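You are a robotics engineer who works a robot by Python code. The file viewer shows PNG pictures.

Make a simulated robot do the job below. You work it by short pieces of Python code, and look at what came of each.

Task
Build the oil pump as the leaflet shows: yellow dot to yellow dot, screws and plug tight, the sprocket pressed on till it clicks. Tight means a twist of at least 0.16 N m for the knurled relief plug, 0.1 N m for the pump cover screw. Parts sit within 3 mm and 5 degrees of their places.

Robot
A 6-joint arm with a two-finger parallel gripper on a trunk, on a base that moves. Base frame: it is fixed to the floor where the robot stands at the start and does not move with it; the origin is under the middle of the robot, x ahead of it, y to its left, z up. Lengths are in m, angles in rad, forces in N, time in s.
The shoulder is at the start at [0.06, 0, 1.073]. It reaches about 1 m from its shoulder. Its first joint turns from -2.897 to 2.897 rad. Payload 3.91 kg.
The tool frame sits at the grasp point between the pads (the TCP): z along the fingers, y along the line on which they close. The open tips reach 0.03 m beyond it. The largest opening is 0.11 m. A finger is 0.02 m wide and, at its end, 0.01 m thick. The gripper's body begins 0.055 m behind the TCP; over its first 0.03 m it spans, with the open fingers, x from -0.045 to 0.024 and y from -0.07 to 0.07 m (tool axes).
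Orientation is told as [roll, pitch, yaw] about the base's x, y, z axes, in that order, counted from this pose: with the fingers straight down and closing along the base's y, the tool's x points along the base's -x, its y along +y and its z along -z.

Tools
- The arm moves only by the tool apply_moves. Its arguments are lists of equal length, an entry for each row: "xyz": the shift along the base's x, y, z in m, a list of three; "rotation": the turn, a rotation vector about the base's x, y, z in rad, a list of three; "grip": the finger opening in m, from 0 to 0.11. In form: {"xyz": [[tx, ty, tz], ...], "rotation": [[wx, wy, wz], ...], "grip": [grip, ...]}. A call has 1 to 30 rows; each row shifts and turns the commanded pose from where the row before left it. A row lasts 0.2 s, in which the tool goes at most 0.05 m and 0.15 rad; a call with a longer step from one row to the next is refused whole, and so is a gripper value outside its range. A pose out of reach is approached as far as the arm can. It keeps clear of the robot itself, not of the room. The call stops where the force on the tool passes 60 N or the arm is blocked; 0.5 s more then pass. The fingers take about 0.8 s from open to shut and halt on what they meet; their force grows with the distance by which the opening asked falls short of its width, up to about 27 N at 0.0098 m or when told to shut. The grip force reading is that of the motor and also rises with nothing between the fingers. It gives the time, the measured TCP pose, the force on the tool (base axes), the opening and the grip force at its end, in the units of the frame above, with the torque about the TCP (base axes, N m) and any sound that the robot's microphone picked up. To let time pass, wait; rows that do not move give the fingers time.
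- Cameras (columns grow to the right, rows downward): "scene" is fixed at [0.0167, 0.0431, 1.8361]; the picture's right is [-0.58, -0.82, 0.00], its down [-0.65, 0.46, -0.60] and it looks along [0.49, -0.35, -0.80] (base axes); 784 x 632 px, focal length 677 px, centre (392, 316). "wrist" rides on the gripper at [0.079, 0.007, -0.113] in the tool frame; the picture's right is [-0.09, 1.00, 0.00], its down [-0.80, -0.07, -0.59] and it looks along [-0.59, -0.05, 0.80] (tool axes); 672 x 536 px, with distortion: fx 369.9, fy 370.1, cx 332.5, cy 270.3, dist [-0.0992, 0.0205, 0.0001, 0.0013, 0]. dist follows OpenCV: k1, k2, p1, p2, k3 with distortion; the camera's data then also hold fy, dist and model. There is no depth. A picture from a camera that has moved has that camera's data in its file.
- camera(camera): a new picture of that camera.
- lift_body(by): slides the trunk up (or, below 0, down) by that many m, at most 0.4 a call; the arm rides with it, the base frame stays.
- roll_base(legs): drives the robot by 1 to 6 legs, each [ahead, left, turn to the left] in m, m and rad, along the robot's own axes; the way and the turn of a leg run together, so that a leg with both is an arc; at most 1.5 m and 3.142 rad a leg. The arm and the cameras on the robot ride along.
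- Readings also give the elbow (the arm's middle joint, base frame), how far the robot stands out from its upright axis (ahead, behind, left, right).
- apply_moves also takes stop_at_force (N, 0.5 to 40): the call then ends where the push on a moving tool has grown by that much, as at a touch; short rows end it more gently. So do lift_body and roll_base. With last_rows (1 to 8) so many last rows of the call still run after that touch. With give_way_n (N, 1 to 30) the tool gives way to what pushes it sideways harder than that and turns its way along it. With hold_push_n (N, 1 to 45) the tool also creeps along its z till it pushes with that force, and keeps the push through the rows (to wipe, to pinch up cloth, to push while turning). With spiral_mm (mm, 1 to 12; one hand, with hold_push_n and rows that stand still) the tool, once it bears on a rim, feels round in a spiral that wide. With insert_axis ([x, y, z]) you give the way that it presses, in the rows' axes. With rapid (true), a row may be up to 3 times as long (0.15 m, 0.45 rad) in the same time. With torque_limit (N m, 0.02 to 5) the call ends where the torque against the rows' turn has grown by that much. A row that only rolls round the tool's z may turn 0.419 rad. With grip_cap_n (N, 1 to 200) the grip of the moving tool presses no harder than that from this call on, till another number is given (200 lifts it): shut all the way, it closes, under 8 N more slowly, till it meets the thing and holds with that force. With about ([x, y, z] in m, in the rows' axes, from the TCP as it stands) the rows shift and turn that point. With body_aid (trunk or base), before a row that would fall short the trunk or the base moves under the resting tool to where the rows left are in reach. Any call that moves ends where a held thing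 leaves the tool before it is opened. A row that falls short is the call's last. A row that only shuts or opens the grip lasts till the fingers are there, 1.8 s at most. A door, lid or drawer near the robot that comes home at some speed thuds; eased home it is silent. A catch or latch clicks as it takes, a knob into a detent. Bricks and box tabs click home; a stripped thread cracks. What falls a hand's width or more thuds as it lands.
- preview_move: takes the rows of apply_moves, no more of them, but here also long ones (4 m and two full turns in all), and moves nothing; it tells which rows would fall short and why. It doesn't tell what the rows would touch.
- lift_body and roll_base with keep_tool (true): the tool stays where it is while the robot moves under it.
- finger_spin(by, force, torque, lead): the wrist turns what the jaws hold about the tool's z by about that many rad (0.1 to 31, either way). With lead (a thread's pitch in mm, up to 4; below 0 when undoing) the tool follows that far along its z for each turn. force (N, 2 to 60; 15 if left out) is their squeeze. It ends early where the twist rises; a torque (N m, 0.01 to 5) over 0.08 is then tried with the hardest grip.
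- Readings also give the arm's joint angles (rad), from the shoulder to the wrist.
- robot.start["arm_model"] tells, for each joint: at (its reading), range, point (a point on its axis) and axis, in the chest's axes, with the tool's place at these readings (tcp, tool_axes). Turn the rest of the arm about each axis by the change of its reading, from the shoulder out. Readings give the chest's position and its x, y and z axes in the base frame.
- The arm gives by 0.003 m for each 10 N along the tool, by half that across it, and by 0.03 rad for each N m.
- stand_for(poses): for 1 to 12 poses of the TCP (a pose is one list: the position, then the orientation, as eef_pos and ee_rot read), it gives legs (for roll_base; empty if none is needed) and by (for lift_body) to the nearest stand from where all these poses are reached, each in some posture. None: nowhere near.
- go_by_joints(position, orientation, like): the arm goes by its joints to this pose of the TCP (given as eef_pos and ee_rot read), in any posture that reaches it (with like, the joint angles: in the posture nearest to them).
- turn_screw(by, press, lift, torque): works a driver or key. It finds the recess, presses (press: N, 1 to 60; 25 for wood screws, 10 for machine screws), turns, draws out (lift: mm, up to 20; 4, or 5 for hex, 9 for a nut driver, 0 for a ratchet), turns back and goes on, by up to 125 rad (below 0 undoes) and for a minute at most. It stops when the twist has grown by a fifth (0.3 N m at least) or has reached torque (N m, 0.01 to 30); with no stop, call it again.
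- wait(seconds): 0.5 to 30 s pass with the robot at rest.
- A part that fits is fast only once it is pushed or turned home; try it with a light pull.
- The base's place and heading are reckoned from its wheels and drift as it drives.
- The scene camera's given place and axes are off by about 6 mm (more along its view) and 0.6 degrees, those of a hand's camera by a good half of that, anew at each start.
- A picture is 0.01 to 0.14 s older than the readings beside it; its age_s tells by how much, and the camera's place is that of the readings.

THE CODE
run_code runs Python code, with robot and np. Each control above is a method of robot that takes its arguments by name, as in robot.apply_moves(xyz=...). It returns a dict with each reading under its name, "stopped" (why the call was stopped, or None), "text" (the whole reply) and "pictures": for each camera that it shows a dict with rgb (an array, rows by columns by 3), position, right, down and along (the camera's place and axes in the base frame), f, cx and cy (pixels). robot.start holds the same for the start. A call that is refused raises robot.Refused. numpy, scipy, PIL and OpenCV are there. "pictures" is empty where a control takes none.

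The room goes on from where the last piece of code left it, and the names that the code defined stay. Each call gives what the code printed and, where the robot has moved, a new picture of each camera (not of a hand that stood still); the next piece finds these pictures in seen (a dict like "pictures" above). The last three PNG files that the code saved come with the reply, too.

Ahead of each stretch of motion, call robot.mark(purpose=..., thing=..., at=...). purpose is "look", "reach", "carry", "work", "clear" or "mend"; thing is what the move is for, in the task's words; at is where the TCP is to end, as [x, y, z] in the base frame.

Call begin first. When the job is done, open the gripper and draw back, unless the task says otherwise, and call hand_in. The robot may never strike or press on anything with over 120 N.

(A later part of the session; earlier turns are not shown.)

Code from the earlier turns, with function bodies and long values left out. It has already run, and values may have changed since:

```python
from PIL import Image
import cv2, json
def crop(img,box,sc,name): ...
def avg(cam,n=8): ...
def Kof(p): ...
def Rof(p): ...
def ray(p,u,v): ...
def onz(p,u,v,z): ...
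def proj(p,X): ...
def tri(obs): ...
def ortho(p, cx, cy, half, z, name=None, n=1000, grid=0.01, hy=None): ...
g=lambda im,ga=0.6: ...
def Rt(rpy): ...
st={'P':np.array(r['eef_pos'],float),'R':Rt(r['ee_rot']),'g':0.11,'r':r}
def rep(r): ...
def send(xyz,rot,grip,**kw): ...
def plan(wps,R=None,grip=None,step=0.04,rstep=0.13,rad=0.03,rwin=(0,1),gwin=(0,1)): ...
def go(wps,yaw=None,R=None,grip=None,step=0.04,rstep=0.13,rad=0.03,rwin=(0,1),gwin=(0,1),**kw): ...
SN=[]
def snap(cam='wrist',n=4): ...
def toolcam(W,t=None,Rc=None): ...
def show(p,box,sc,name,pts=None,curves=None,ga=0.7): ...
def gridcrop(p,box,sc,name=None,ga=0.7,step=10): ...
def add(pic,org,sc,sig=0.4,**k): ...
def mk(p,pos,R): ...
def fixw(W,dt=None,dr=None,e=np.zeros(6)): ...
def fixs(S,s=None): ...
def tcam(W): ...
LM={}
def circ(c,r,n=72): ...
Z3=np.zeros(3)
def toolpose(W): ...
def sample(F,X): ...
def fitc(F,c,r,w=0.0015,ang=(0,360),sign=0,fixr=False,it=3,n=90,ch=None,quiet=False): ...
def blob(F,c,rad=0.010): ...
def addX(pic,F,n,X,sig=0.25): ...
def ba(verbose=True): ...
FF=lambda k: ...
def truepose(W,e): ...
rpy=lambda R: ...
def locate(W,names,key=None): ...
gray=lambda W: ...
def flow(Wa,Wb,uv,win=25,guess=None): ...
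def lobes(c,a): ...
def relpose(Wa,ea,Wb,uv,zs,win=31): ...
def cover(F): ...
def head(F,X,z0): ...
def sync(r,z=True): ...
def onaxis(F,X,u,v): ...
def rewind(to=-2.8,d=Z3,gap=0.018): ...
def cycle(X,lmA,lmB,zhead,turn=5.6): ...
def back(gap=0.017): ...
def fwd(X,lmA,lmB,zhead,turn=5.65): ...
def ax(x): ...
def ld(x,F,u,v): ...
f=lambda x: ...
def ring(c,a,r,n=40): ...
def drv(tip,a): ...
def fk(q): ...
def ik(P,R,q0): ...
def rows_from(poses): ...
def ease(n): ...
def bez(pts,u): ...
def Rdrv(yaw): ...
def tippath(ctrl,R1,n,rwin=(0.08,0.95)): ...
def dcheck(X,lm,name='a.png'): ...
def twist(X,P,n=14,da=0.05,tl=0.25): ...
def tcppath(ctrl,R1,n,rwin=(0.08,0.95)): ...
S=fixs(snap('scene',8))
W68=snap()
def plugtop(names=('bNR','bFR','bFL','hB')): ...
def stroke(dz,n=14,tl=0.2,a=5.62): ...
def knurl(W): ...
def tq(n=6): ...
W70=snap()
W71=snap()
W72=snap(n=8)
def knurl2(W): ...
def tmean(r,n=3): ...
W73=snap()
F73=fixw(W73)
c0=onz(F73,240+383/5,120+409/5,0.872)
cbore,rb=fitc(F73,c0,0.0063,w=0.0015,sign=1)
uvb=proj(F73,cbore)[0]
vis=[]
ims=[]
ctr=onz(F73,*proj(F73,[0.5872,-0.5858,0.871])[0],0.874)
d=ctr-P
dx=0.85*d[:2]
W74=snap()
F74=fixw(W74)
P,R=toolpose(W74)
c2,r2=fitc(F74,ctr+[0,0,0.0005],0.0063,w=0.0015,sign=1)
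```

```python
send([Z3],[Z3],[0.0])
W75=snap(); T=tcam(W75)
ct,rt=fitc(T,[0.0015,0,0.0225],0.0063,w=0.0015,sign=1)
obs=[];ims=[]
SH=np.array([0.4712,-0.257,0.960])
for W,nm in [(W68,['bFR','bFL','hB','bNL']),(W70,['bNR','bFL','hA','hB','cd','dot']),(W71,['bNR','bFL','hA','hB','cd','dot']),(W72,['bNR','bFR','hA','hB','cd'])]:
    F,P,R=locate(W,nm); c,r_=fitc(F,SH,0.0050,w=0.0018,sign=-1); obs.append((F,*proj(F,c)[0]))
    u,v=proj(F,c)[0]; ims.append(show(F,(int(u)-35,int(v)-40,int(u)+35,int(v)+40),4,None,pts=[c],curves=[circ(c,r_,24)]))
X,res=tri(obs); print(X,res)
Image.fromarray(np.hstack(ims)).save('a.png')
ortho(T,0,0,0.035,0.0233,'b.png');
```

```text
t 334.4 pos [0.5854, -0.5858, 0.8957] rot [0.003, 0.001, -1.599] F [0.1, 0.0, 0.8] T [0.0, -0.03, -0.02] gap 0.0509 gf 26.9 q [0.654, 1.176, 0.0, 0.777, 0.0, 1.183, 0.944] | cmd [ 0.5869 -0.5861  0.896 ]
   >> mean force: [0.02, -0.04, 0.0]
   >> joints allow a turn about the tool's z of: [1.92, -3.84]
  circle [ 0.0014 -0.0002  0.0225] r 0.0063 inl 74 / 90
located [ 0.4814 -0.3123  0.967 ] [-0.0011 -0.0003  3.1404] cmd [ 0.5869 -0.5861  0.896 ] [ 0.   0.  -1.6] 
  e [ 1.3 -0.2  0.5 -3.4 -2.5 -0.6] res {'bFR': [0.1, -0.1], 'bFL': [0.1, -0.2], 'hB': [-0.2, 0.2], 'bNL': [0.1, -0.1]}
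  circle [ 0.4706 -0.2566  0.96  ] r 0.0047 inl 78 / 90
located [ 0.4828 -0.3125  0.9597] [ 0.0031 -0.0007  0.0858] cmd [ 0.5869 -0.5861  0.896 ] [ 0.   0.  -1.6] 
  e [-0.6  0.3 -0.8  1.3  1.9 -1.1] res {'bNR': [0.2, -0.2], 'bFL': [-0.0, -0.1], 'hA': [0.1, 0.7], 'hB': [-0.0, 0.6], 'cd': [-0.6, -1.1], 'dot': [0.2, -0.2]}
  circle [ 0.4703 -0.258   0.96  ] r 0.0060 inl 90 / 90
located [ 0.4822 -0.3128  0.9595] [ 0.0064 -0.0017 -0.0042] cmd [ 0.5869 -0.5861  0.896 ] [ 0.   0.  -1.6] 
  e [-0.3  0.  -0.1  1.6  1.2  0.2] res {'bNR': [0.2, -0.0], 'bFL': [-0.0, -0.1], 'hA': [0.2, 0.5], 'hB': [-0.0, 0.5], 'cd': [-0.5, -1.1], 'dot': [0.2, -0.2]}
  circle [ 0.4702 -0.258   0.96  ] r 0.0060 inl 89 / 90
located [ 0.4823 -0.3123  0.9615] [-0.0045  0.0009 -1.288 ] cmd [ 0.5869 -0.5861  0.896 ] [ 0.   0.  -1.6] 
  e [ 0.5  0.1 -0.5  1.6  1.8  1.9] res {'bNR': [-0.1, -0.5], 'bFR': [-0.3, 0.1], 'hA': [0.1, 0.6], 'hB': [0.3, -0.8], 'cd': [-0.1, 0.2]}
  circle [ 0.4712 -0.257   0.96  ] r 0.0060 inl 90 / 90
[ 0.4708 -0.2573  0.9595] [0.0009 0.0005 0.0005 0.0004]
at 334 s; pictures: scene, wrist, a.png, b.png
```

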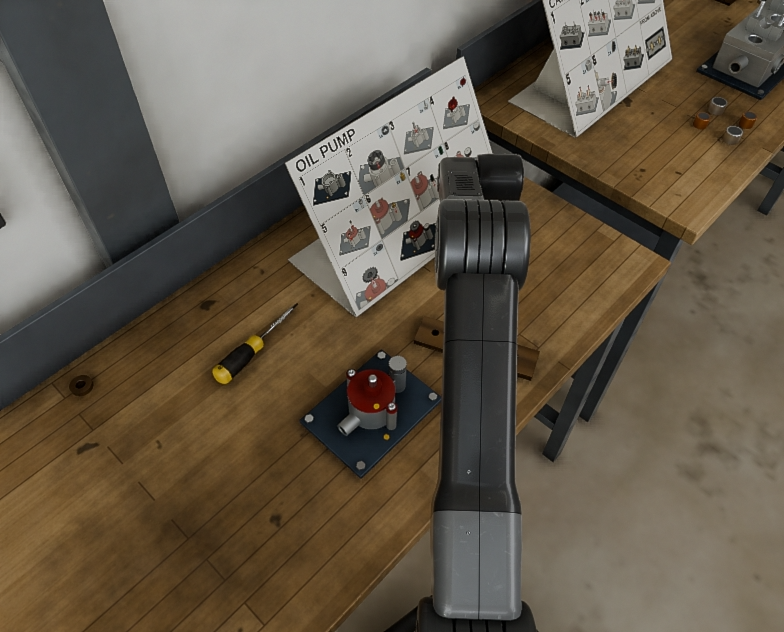

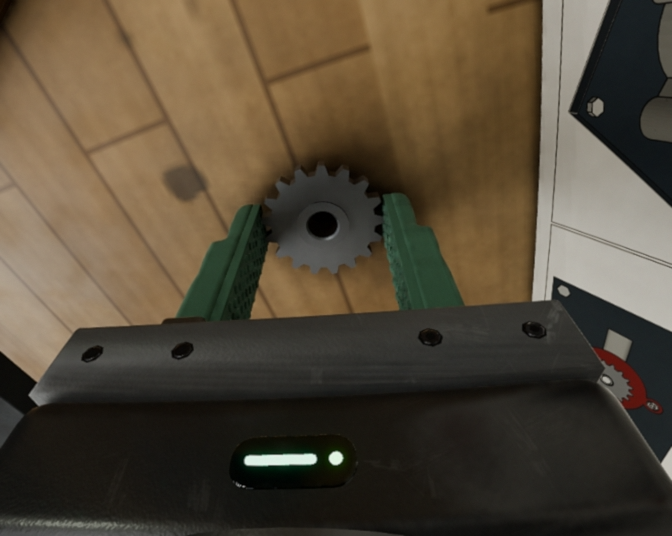

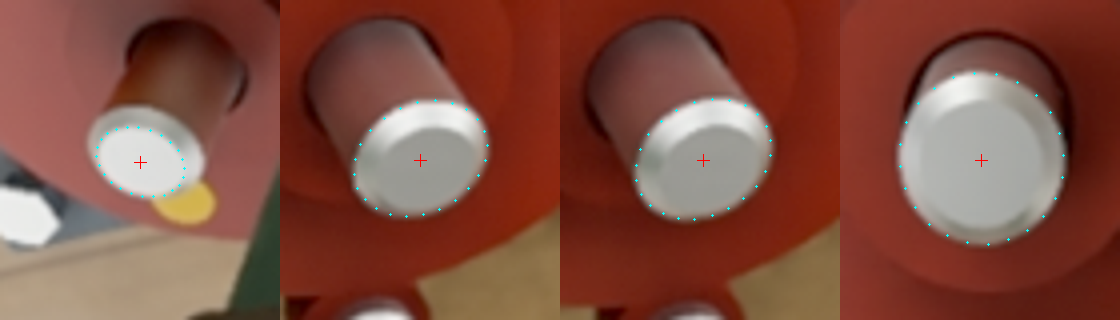

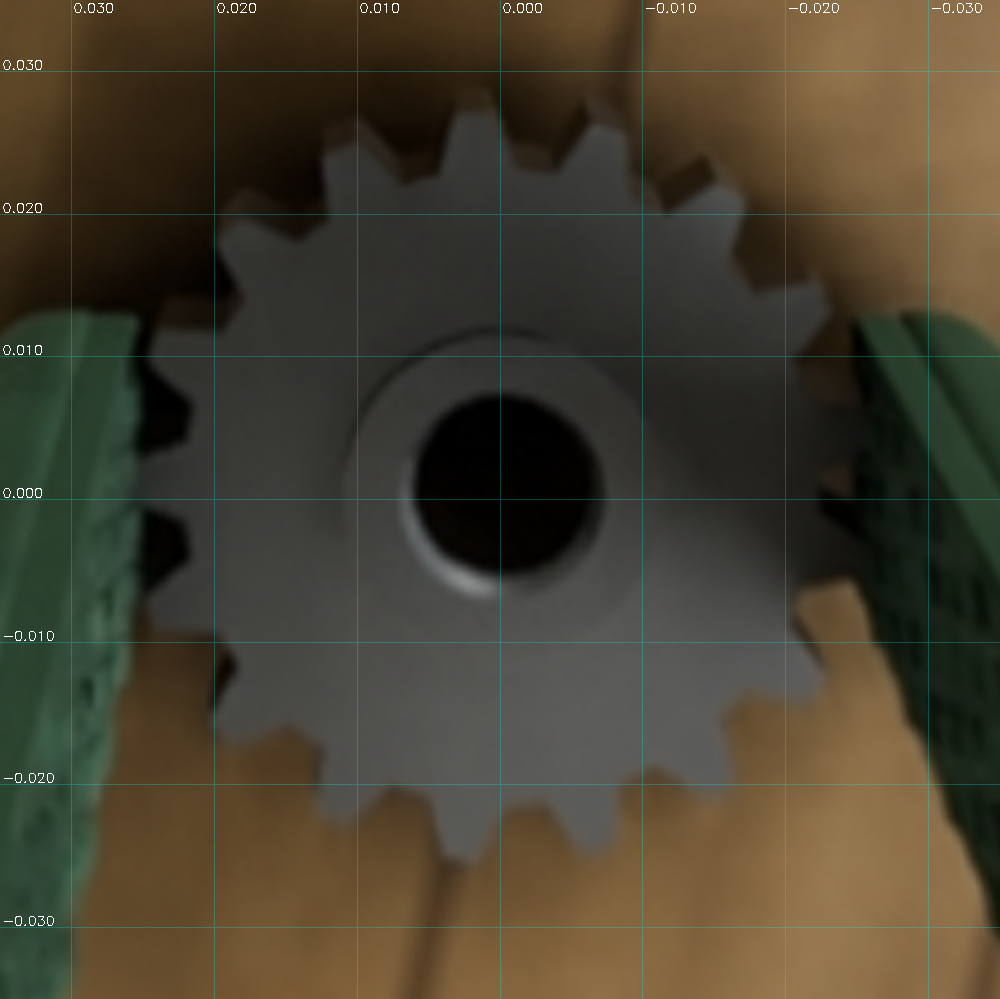

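```python
SH=np.array([0.4709,-0.2571,0.9603]); ST=np.array([0.0013,0.0001,0.0362])
Rg=Rt([0,0,-1.5]); tg=SH-Rg@ST+[0,0,0.005]
robot.mark(purpose='carry',thing='sprocket',at=[float(tg[0]),float(tg[1]),0.985])
p0=st['P'].copy()
go([p0+[0,0,0.04],[0.535,-0.44,1.01],[tg[0]+0.002,tg[1]-0.006,1.03],tg],yaw=-1.5,rad=0.025,rwin=(0.15,0.85))
W76=snap()
Image.fromarray(show(fixw(W76),(0,0,672,400),1.5,None,pts=[LM[k] for k in ['bNR','bFR','bNL','bFL','hA','hB','cd','dot']])).save('a.png')
ct,rt=fitc(tcam(W76),[0.0015,0,0.0225],0.0063,w=0.0015,sign=1)
F76,P,R=locate(W76,['bNL','bFL','dot']); print('off',SH-(P+R@ST))
```

```text
t 337.2 pos [0.4704, -0.2588, 1.0014] rot [-0.003, -0.003, -1.5] F [0.1, -0.1, -0.8] T [0.0, 0.01, -0.01] gap 0.0509 gf 27.0 q [0.201, 0.511, 0.0, 1.731, -0.003, 0.901, 1.302] | cmd [ 0.4709 -0.2584  1.0015]
   >> joints allow a turn about the tool's z of: [1.571, -4.189]
  circle [ 0.0015 -0.0003  0.0225] r 0.0065 inl 70 / 90
located [ 0.4734 -0.2586  1.0105] [-0.0029 -0.0016 -1.5056] cmd [ 0.4709 -0.2584  1.0015] [ 0.   0.  -1.5] 
  e [ 2.8  0.2  8.1  1.2 -0.7 -6.5] res {'bNL': [-0.1, 0.6], 'bFL': [2.0, 0.1], 'dot': [-0.7, -2.3]}
off [-0.0024  0.0003 -0.014 ]
at 337 s; pictures: scene, wrist, a.png
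```

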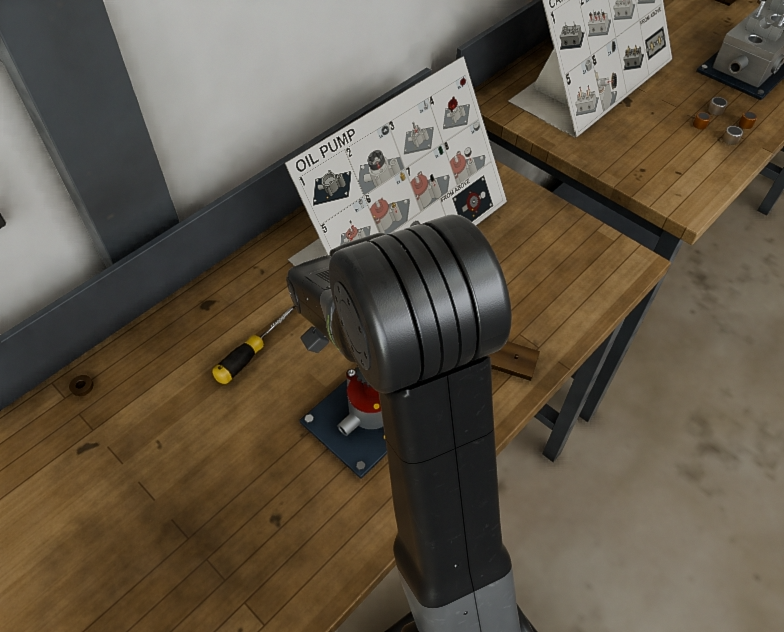

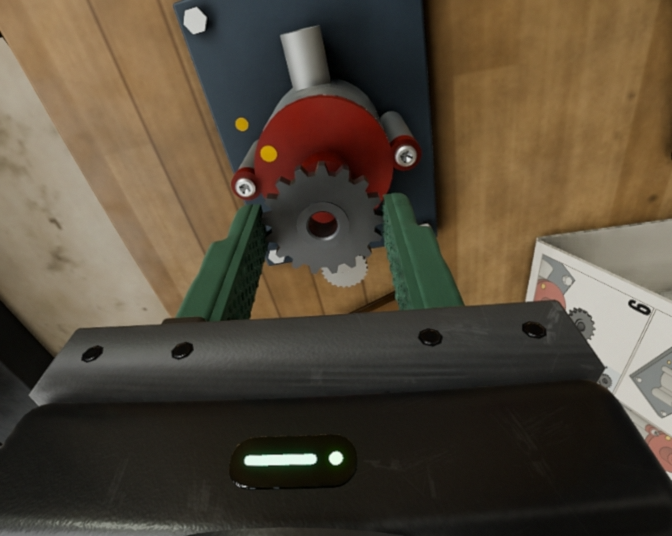

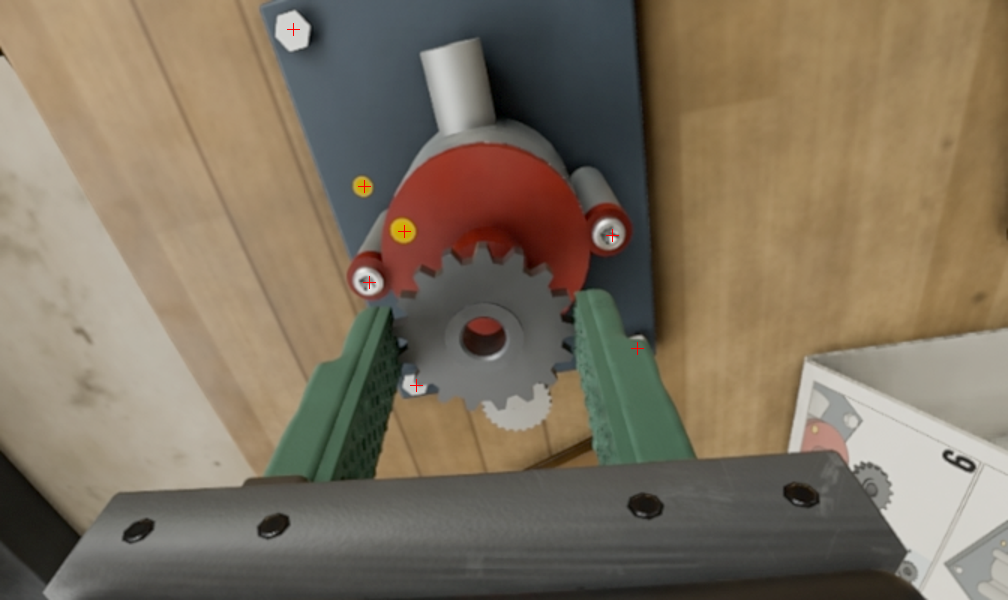

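```python
NM=['bNL','dot','cd','hA','hB']
F76,P,R=locate(W76,NM); print('off',SH-(P+R@ST))
T=tcam(W76)
cv_=[circ(P+R@[0.0013,0.0001,z],0.0062,36) for z in (0.0233,0.0355)]+[circ(SH,0.0047,24)]
show(F76,(290,190,355,255),14,'a.png',curves=cv_);
show(F76,(290,190,355,255),14,'b.png');
```

```text
located [ 0.4714 -0.2587  1.0033] [-0.0032 -0.001  -1.4986] cmd [ 0.4709 -0.2584  1.0015] [ 0.   0.  -1.5] 
  e [ 0.8  0.1  0.9  1.7 -0.4  0.4] res {'bNL': [0.1, -0.3], 'dot': [0.1, -0.1], 'cd': [-0.1, 0.2], 'hA': [0.1, 0.8], 'hB': [-0.2, -0.3]}
off [-0.0004  0.0004 -0.0068]
at 337 s; pictures: a.png, b.png
```

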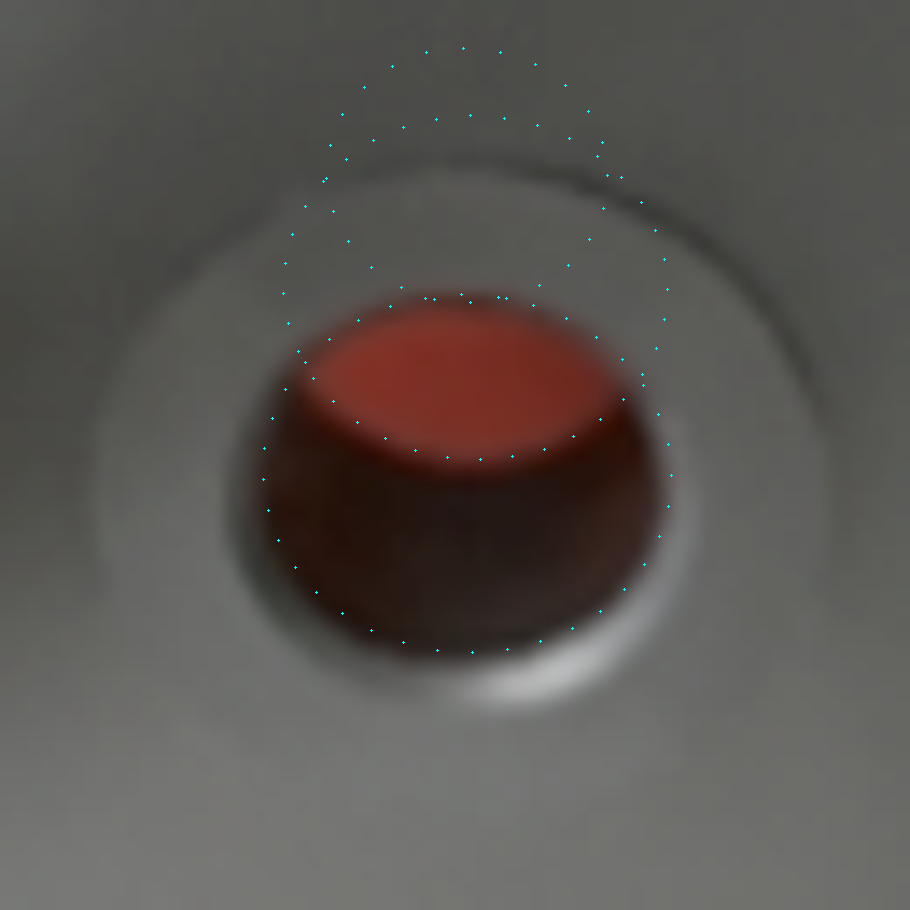

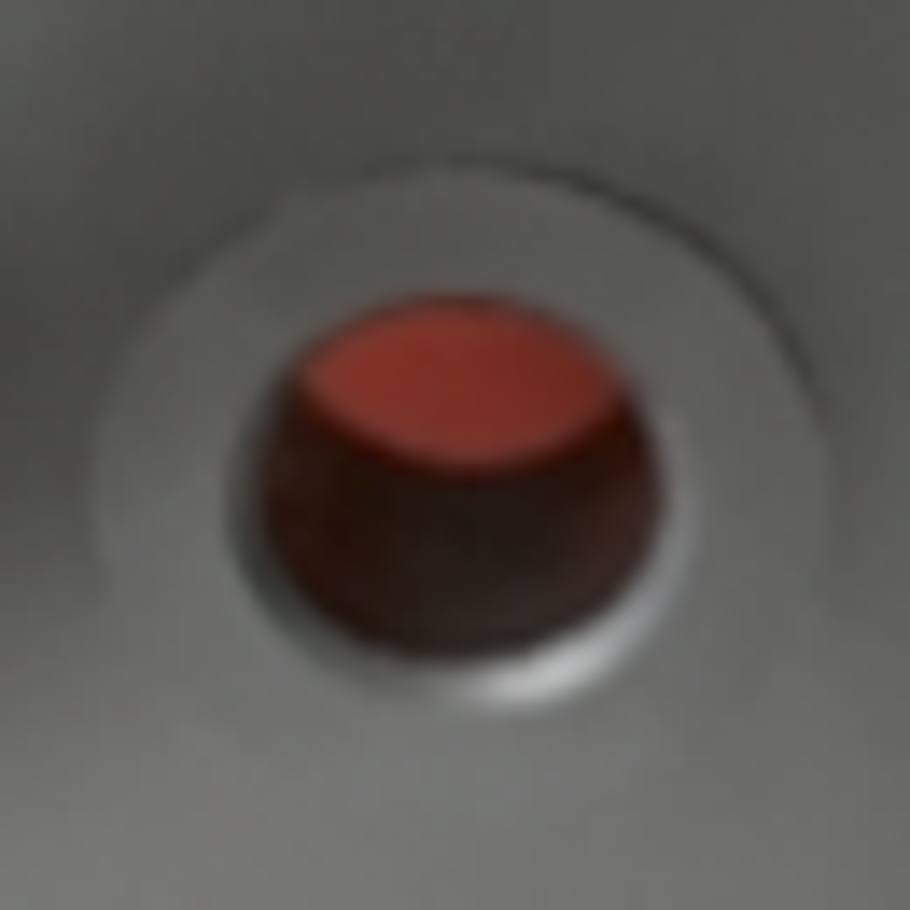

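```python
r=send([[-0.0002,0.0002,-0.004]]+[[0,0,-0.002]]*10,[Z3]*11,[0.0]*11,stop_at_force=7)
if r['stopped']: st['P'][2]=r['eef_pos'][2]
W77=snap()
ct,rt=fitc(tcam(W77),[0.0015,0,0.0225],0.011,w=0.0015,ang=(-80,80))
F77,P,R=locate(W77,NM); print('off',SH-(P+R@ST))
cv_=[circ(P+R@[0.0013,0.0001,z],0.0062,36) for z in (0.0233,)]+[circ(SH,0.0047,24)]
show(F77,(250,150,400,300),6,'a.png',curves=cv_);
```

```text
t 340.2 pos [0.4711, -0.2577, 0.9811] rot [0.001, -0.003, -1.5] F [-0.2, -1.0, -2.4] T [-0.07, 0.0, 0.0] gap 0.0509 gf 26.7 q [0.197, 0.552, 0.0, 1.756, -0.005, 0.831, 1.306] | cmd [ 0.4707 -0.2582  0.9775]
   >> joints allow a turn about the tool's z of: [1.571, -4.189]
   >> heard: snap
   >> stopped in row 11: the force on the tool changed by as much as was asked; the commanded pose now lies on the row's line, as far along as the tool got
  circle [ 0.0008 -0.0002  0.0225] r 0.0111 inl 79 / 90
located [ 0.471  -0.2584  0.9808] [ 0.0017 -0.0011 -1.5012] cmd [ 0.4707 -0.2582  0.9811] [ 0.   0.  -1.5] 
  e [ 0.1  0.  -0.1  2.6 -0.6 -1.6] res {'bNL': [-0.1, -0.2], 'dot': [0.2, -0.2], 'cd': [-0.0, -0.2], 'hA': [0.2, 0.6], 'hB': [-0.3, 0.1]}
off [-0.0002  0.0001  0.0157]
at 340 s; pictures: scene, wrist, a.png
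```

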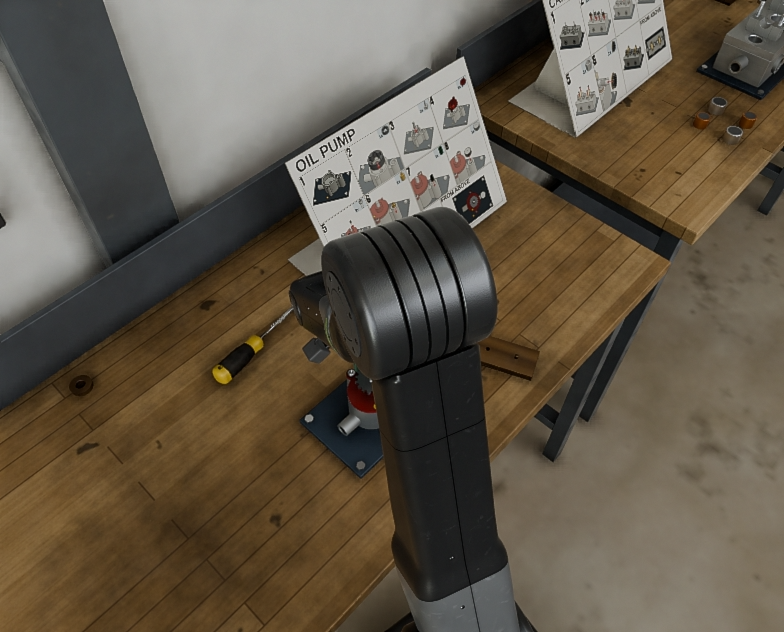

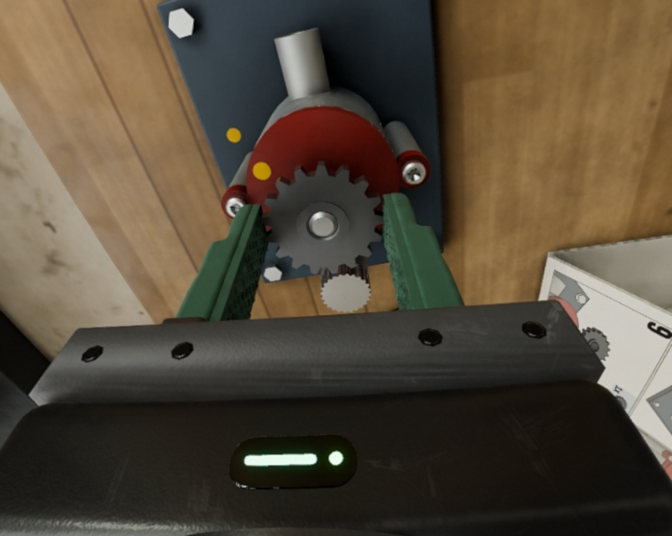

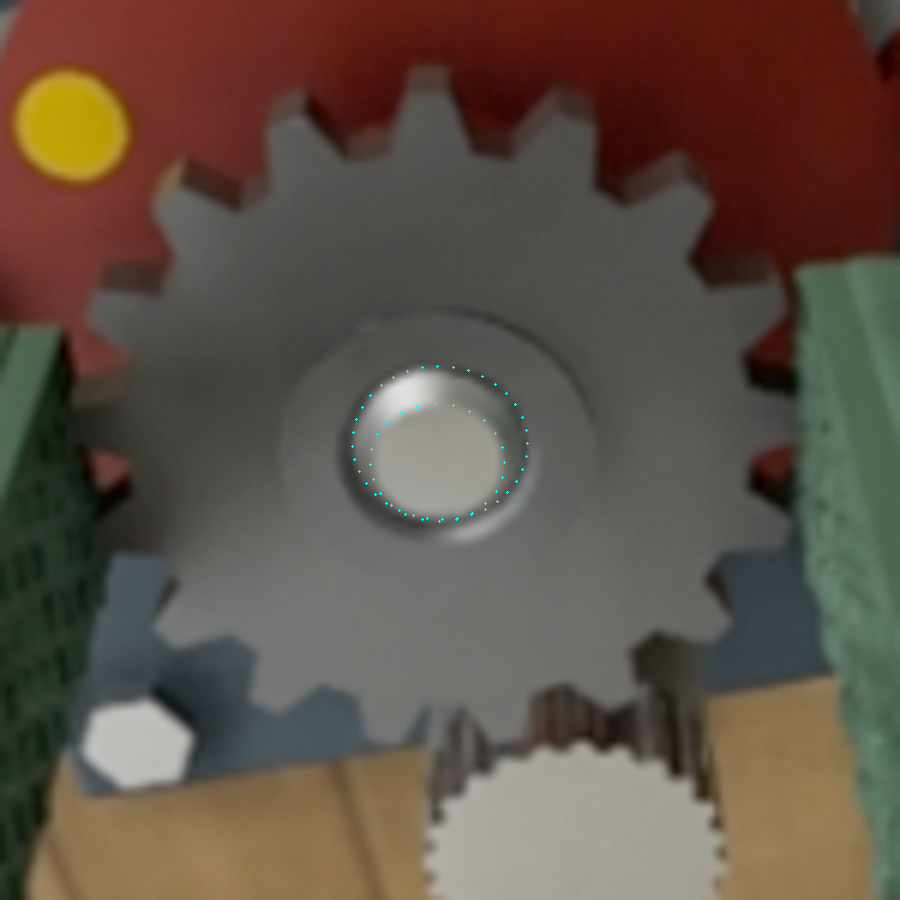

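```python
r0=robot.wait(seconds=0.6); print(r0['mean force'] if 'mean force' in r0 else r0['text'])
robot.mark(purpose='work',thing='sprocket',at=[float(x) for x in st['P']])
r=send([[0,0,0.0004]]*2+[Z3]*3,[Z3]*5,[0.0]*5,stop_at_force=4)
W78=snap()
ct,rt=fitc(tcam(W78),[0.0015,0,0.0225],0.011,w=0.0015,ang=(-80,80))
F78,P,R=locate(W78,NM); print('off',SH-(P+R@ST))
show(F78,(250,150,400,300),6,'a.png',curves=[circ(SH,0.0047,24)]);
```

```text
[0.84, -1.73, -1.83]
t 341.9 pos [0.4709, -0.2577, 0.9812] rot [0.003, -0.005, -1.499] F [1.9, -3.4, -3.7] T [-0.08, -0.06, -0.02] gap 0.0509 gf 26.8 q [0.197, 0.55, 0.0, 1.758, -0.005, 0.827, 1.306] | cmd [ 0.4707 -0.2582  0.9819]
   >> mean force: [1.41, -2.49, -3.45]
   >> joints allow a turn about the tool's z of: [1.571, -4.189]
  circle [ 0.0008 -0.0002  0.0225] r 0.0111 inl 75 / 90
located [ 0.4709 -0.2584  0.9811] [ 0.004  -0.0018 -1.5009] cmd [ 0.4707 -0.2582  0.9819] [ 0.   0.  -1.5] 
  e [-0.1 -0.4 -0.2  2.9 -0.6 -2.8] res {'bNL': [-0.1, -0.2], 'dot': [0.1, -0.2], 'cd': [0.0, -0.3], 'hA': [0.3, 0.5], 'hB': [-0.4, 0.3]}
off [-0.0001  0.0001  0.0154]
at 342 s; pictures: scene, wrist, a.png
```

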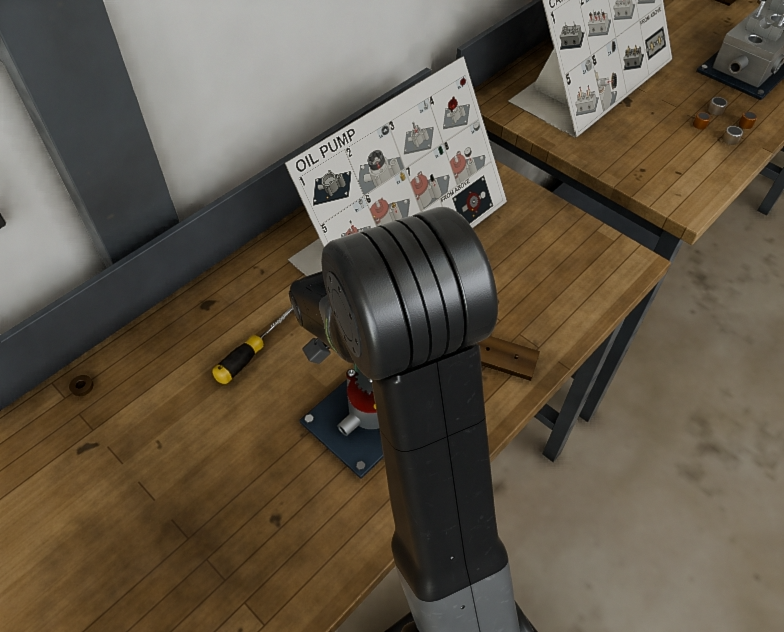

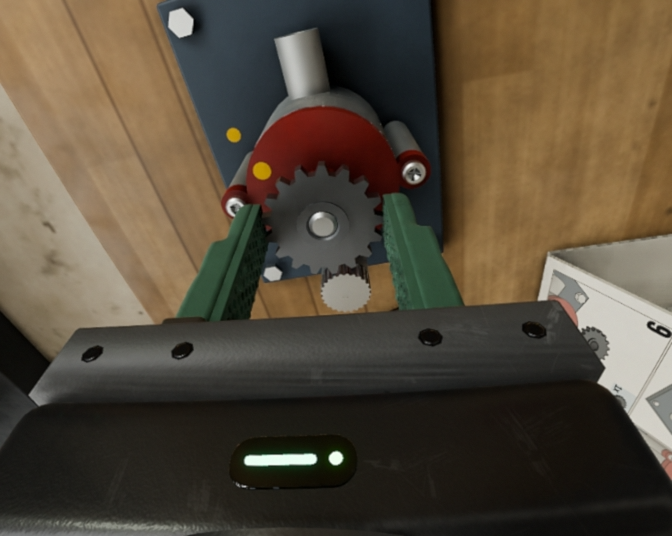

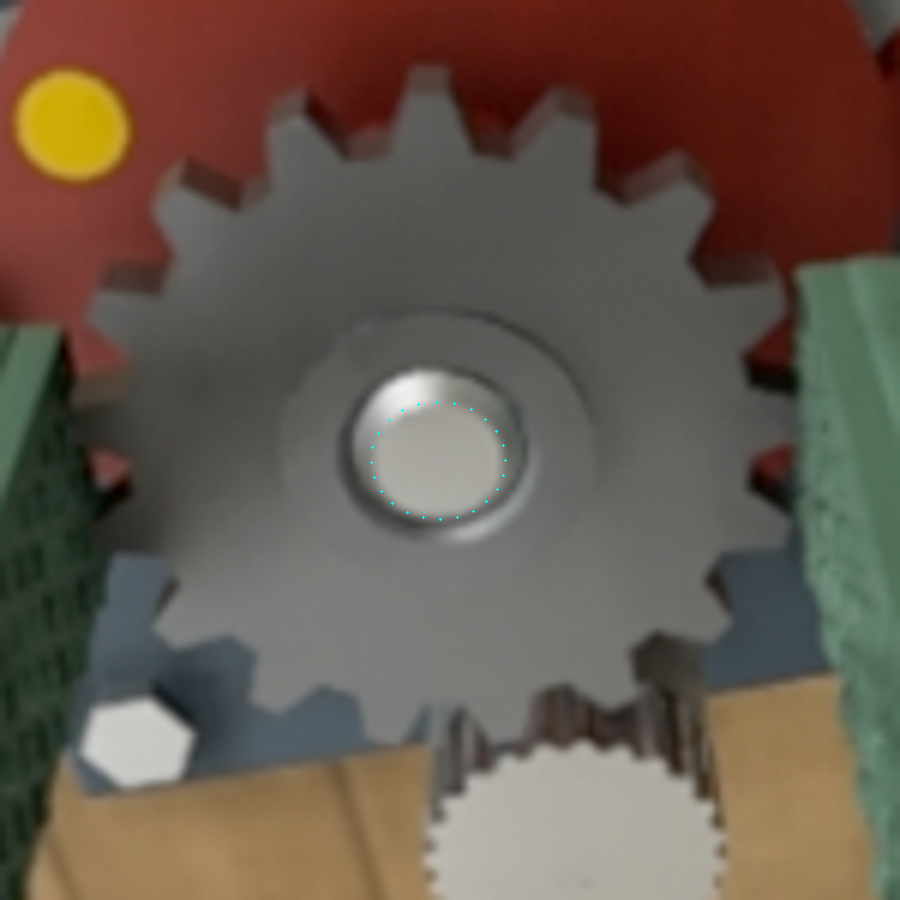

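```python
end=[0.39,-0.43,1.09]
robot.mark(purpose='clear',thing='sprocket',at=end)
send([Z3],[Z3],[0.068])
p0=st['P'].copy()
go([p0+[0,0,0.06],end],rad=0.03)
W79=snap(n=8); F79=fixw(W79); S2=fixs(snap('scene',8))
u,v=proj(F79,[0.471,-0.265,0.93])[0]; print(u,v)
show(S2,(295,335,455,485),6,'a.png');
Image.fromarray(g(S2['rgb'],0.8)).save('b.png')
print([k for k in robot.start['pictures']])
Image.fromarray(g(robot.start['pictures']['scene']['rgb'],0.8)).save('c.png')
```

```text
t 342.7 pos [0.4697, -0.2577, 0.981] rot [0.003, -0.005, -1.499] F [0.4, 0.6, -0.3] T [0.01, 0.04, 0.01] gap 0.0677 gf 0.2 q [0.195, 0.548, 0.0, 1.759, -0.005, 0.831, 1.307] | cmd [ 0.4707 -0.2582  0.9819]
   >> mean force: [0.35, -0.96, -1.4]
   >> joints allow a turn about the tool's z of: [1.571, -4.189]
t 345.3 pos [0.3921, -0.4303, 1.0902] rot [0.003, -0.003, -1.499] F [-0.3, 0.2, -0.9] T [-0.03, 0.01, -0.01] gap 0.0677 gf 0.1 q [0.641, 0.428, 0.0, 1.552, -0.002, 1.159, 0.86] | cmd [ 0.39 -0.43  1.09]
   >> joints allow a turn about the tool's z of: [2.094, -3.84]
474.21221777353924 -182.96089765022128
['scene', 'wrist']
at 345 s; pictures: scene, wrist, a.png, b.png, c.png
```

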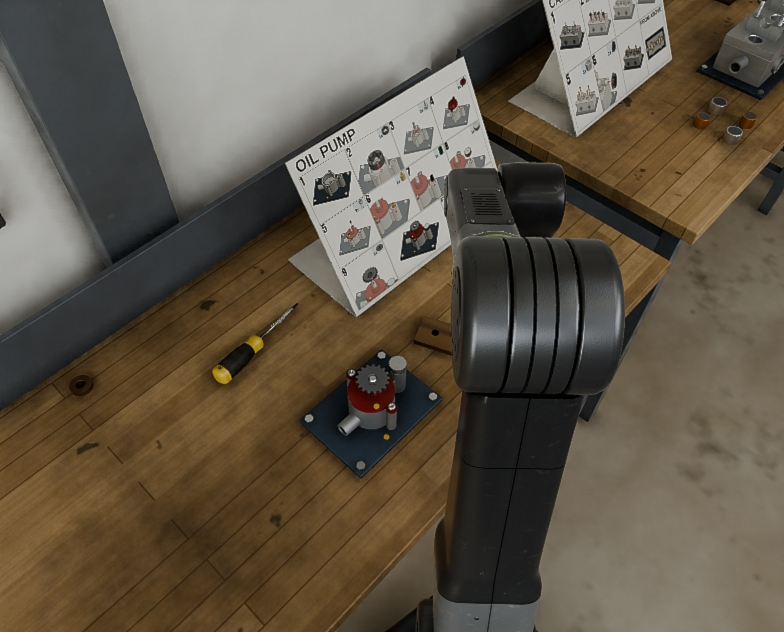

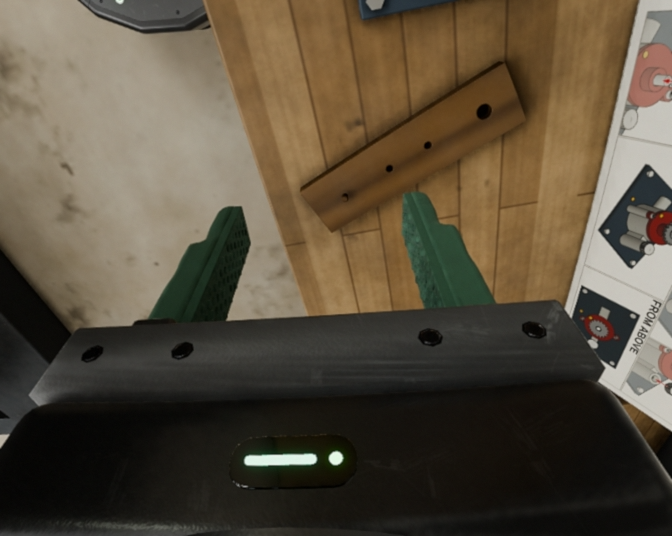

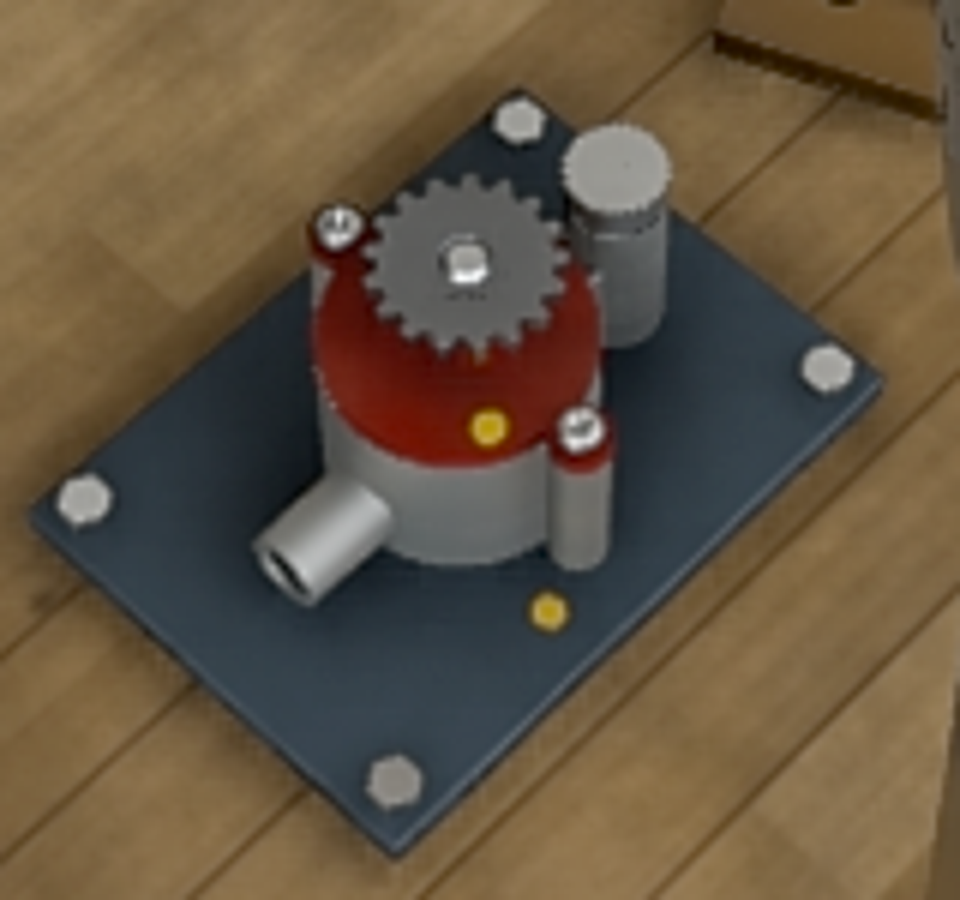

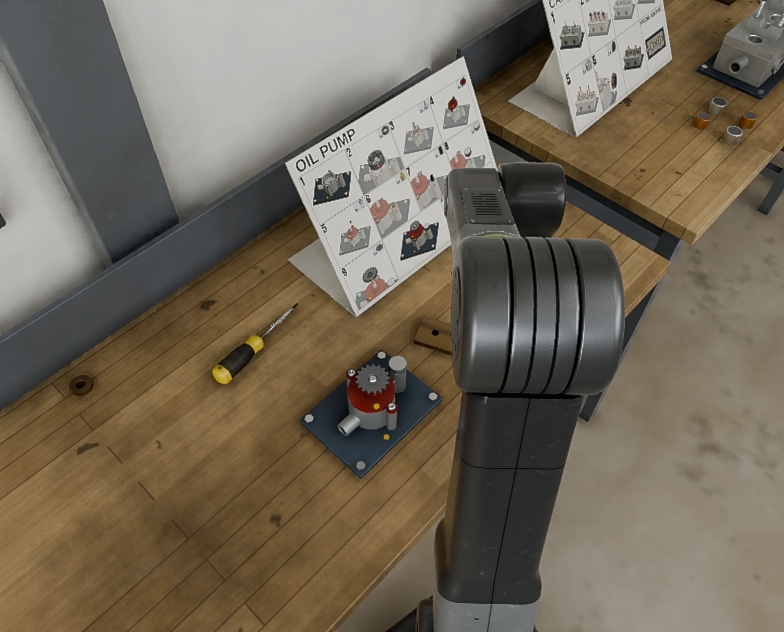

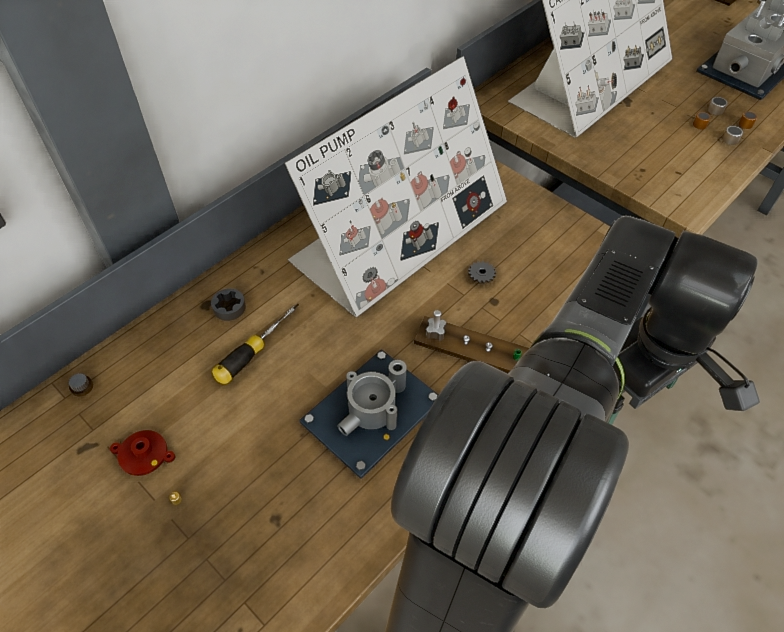

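Request:
hand_in()

```text
Handed in.
```

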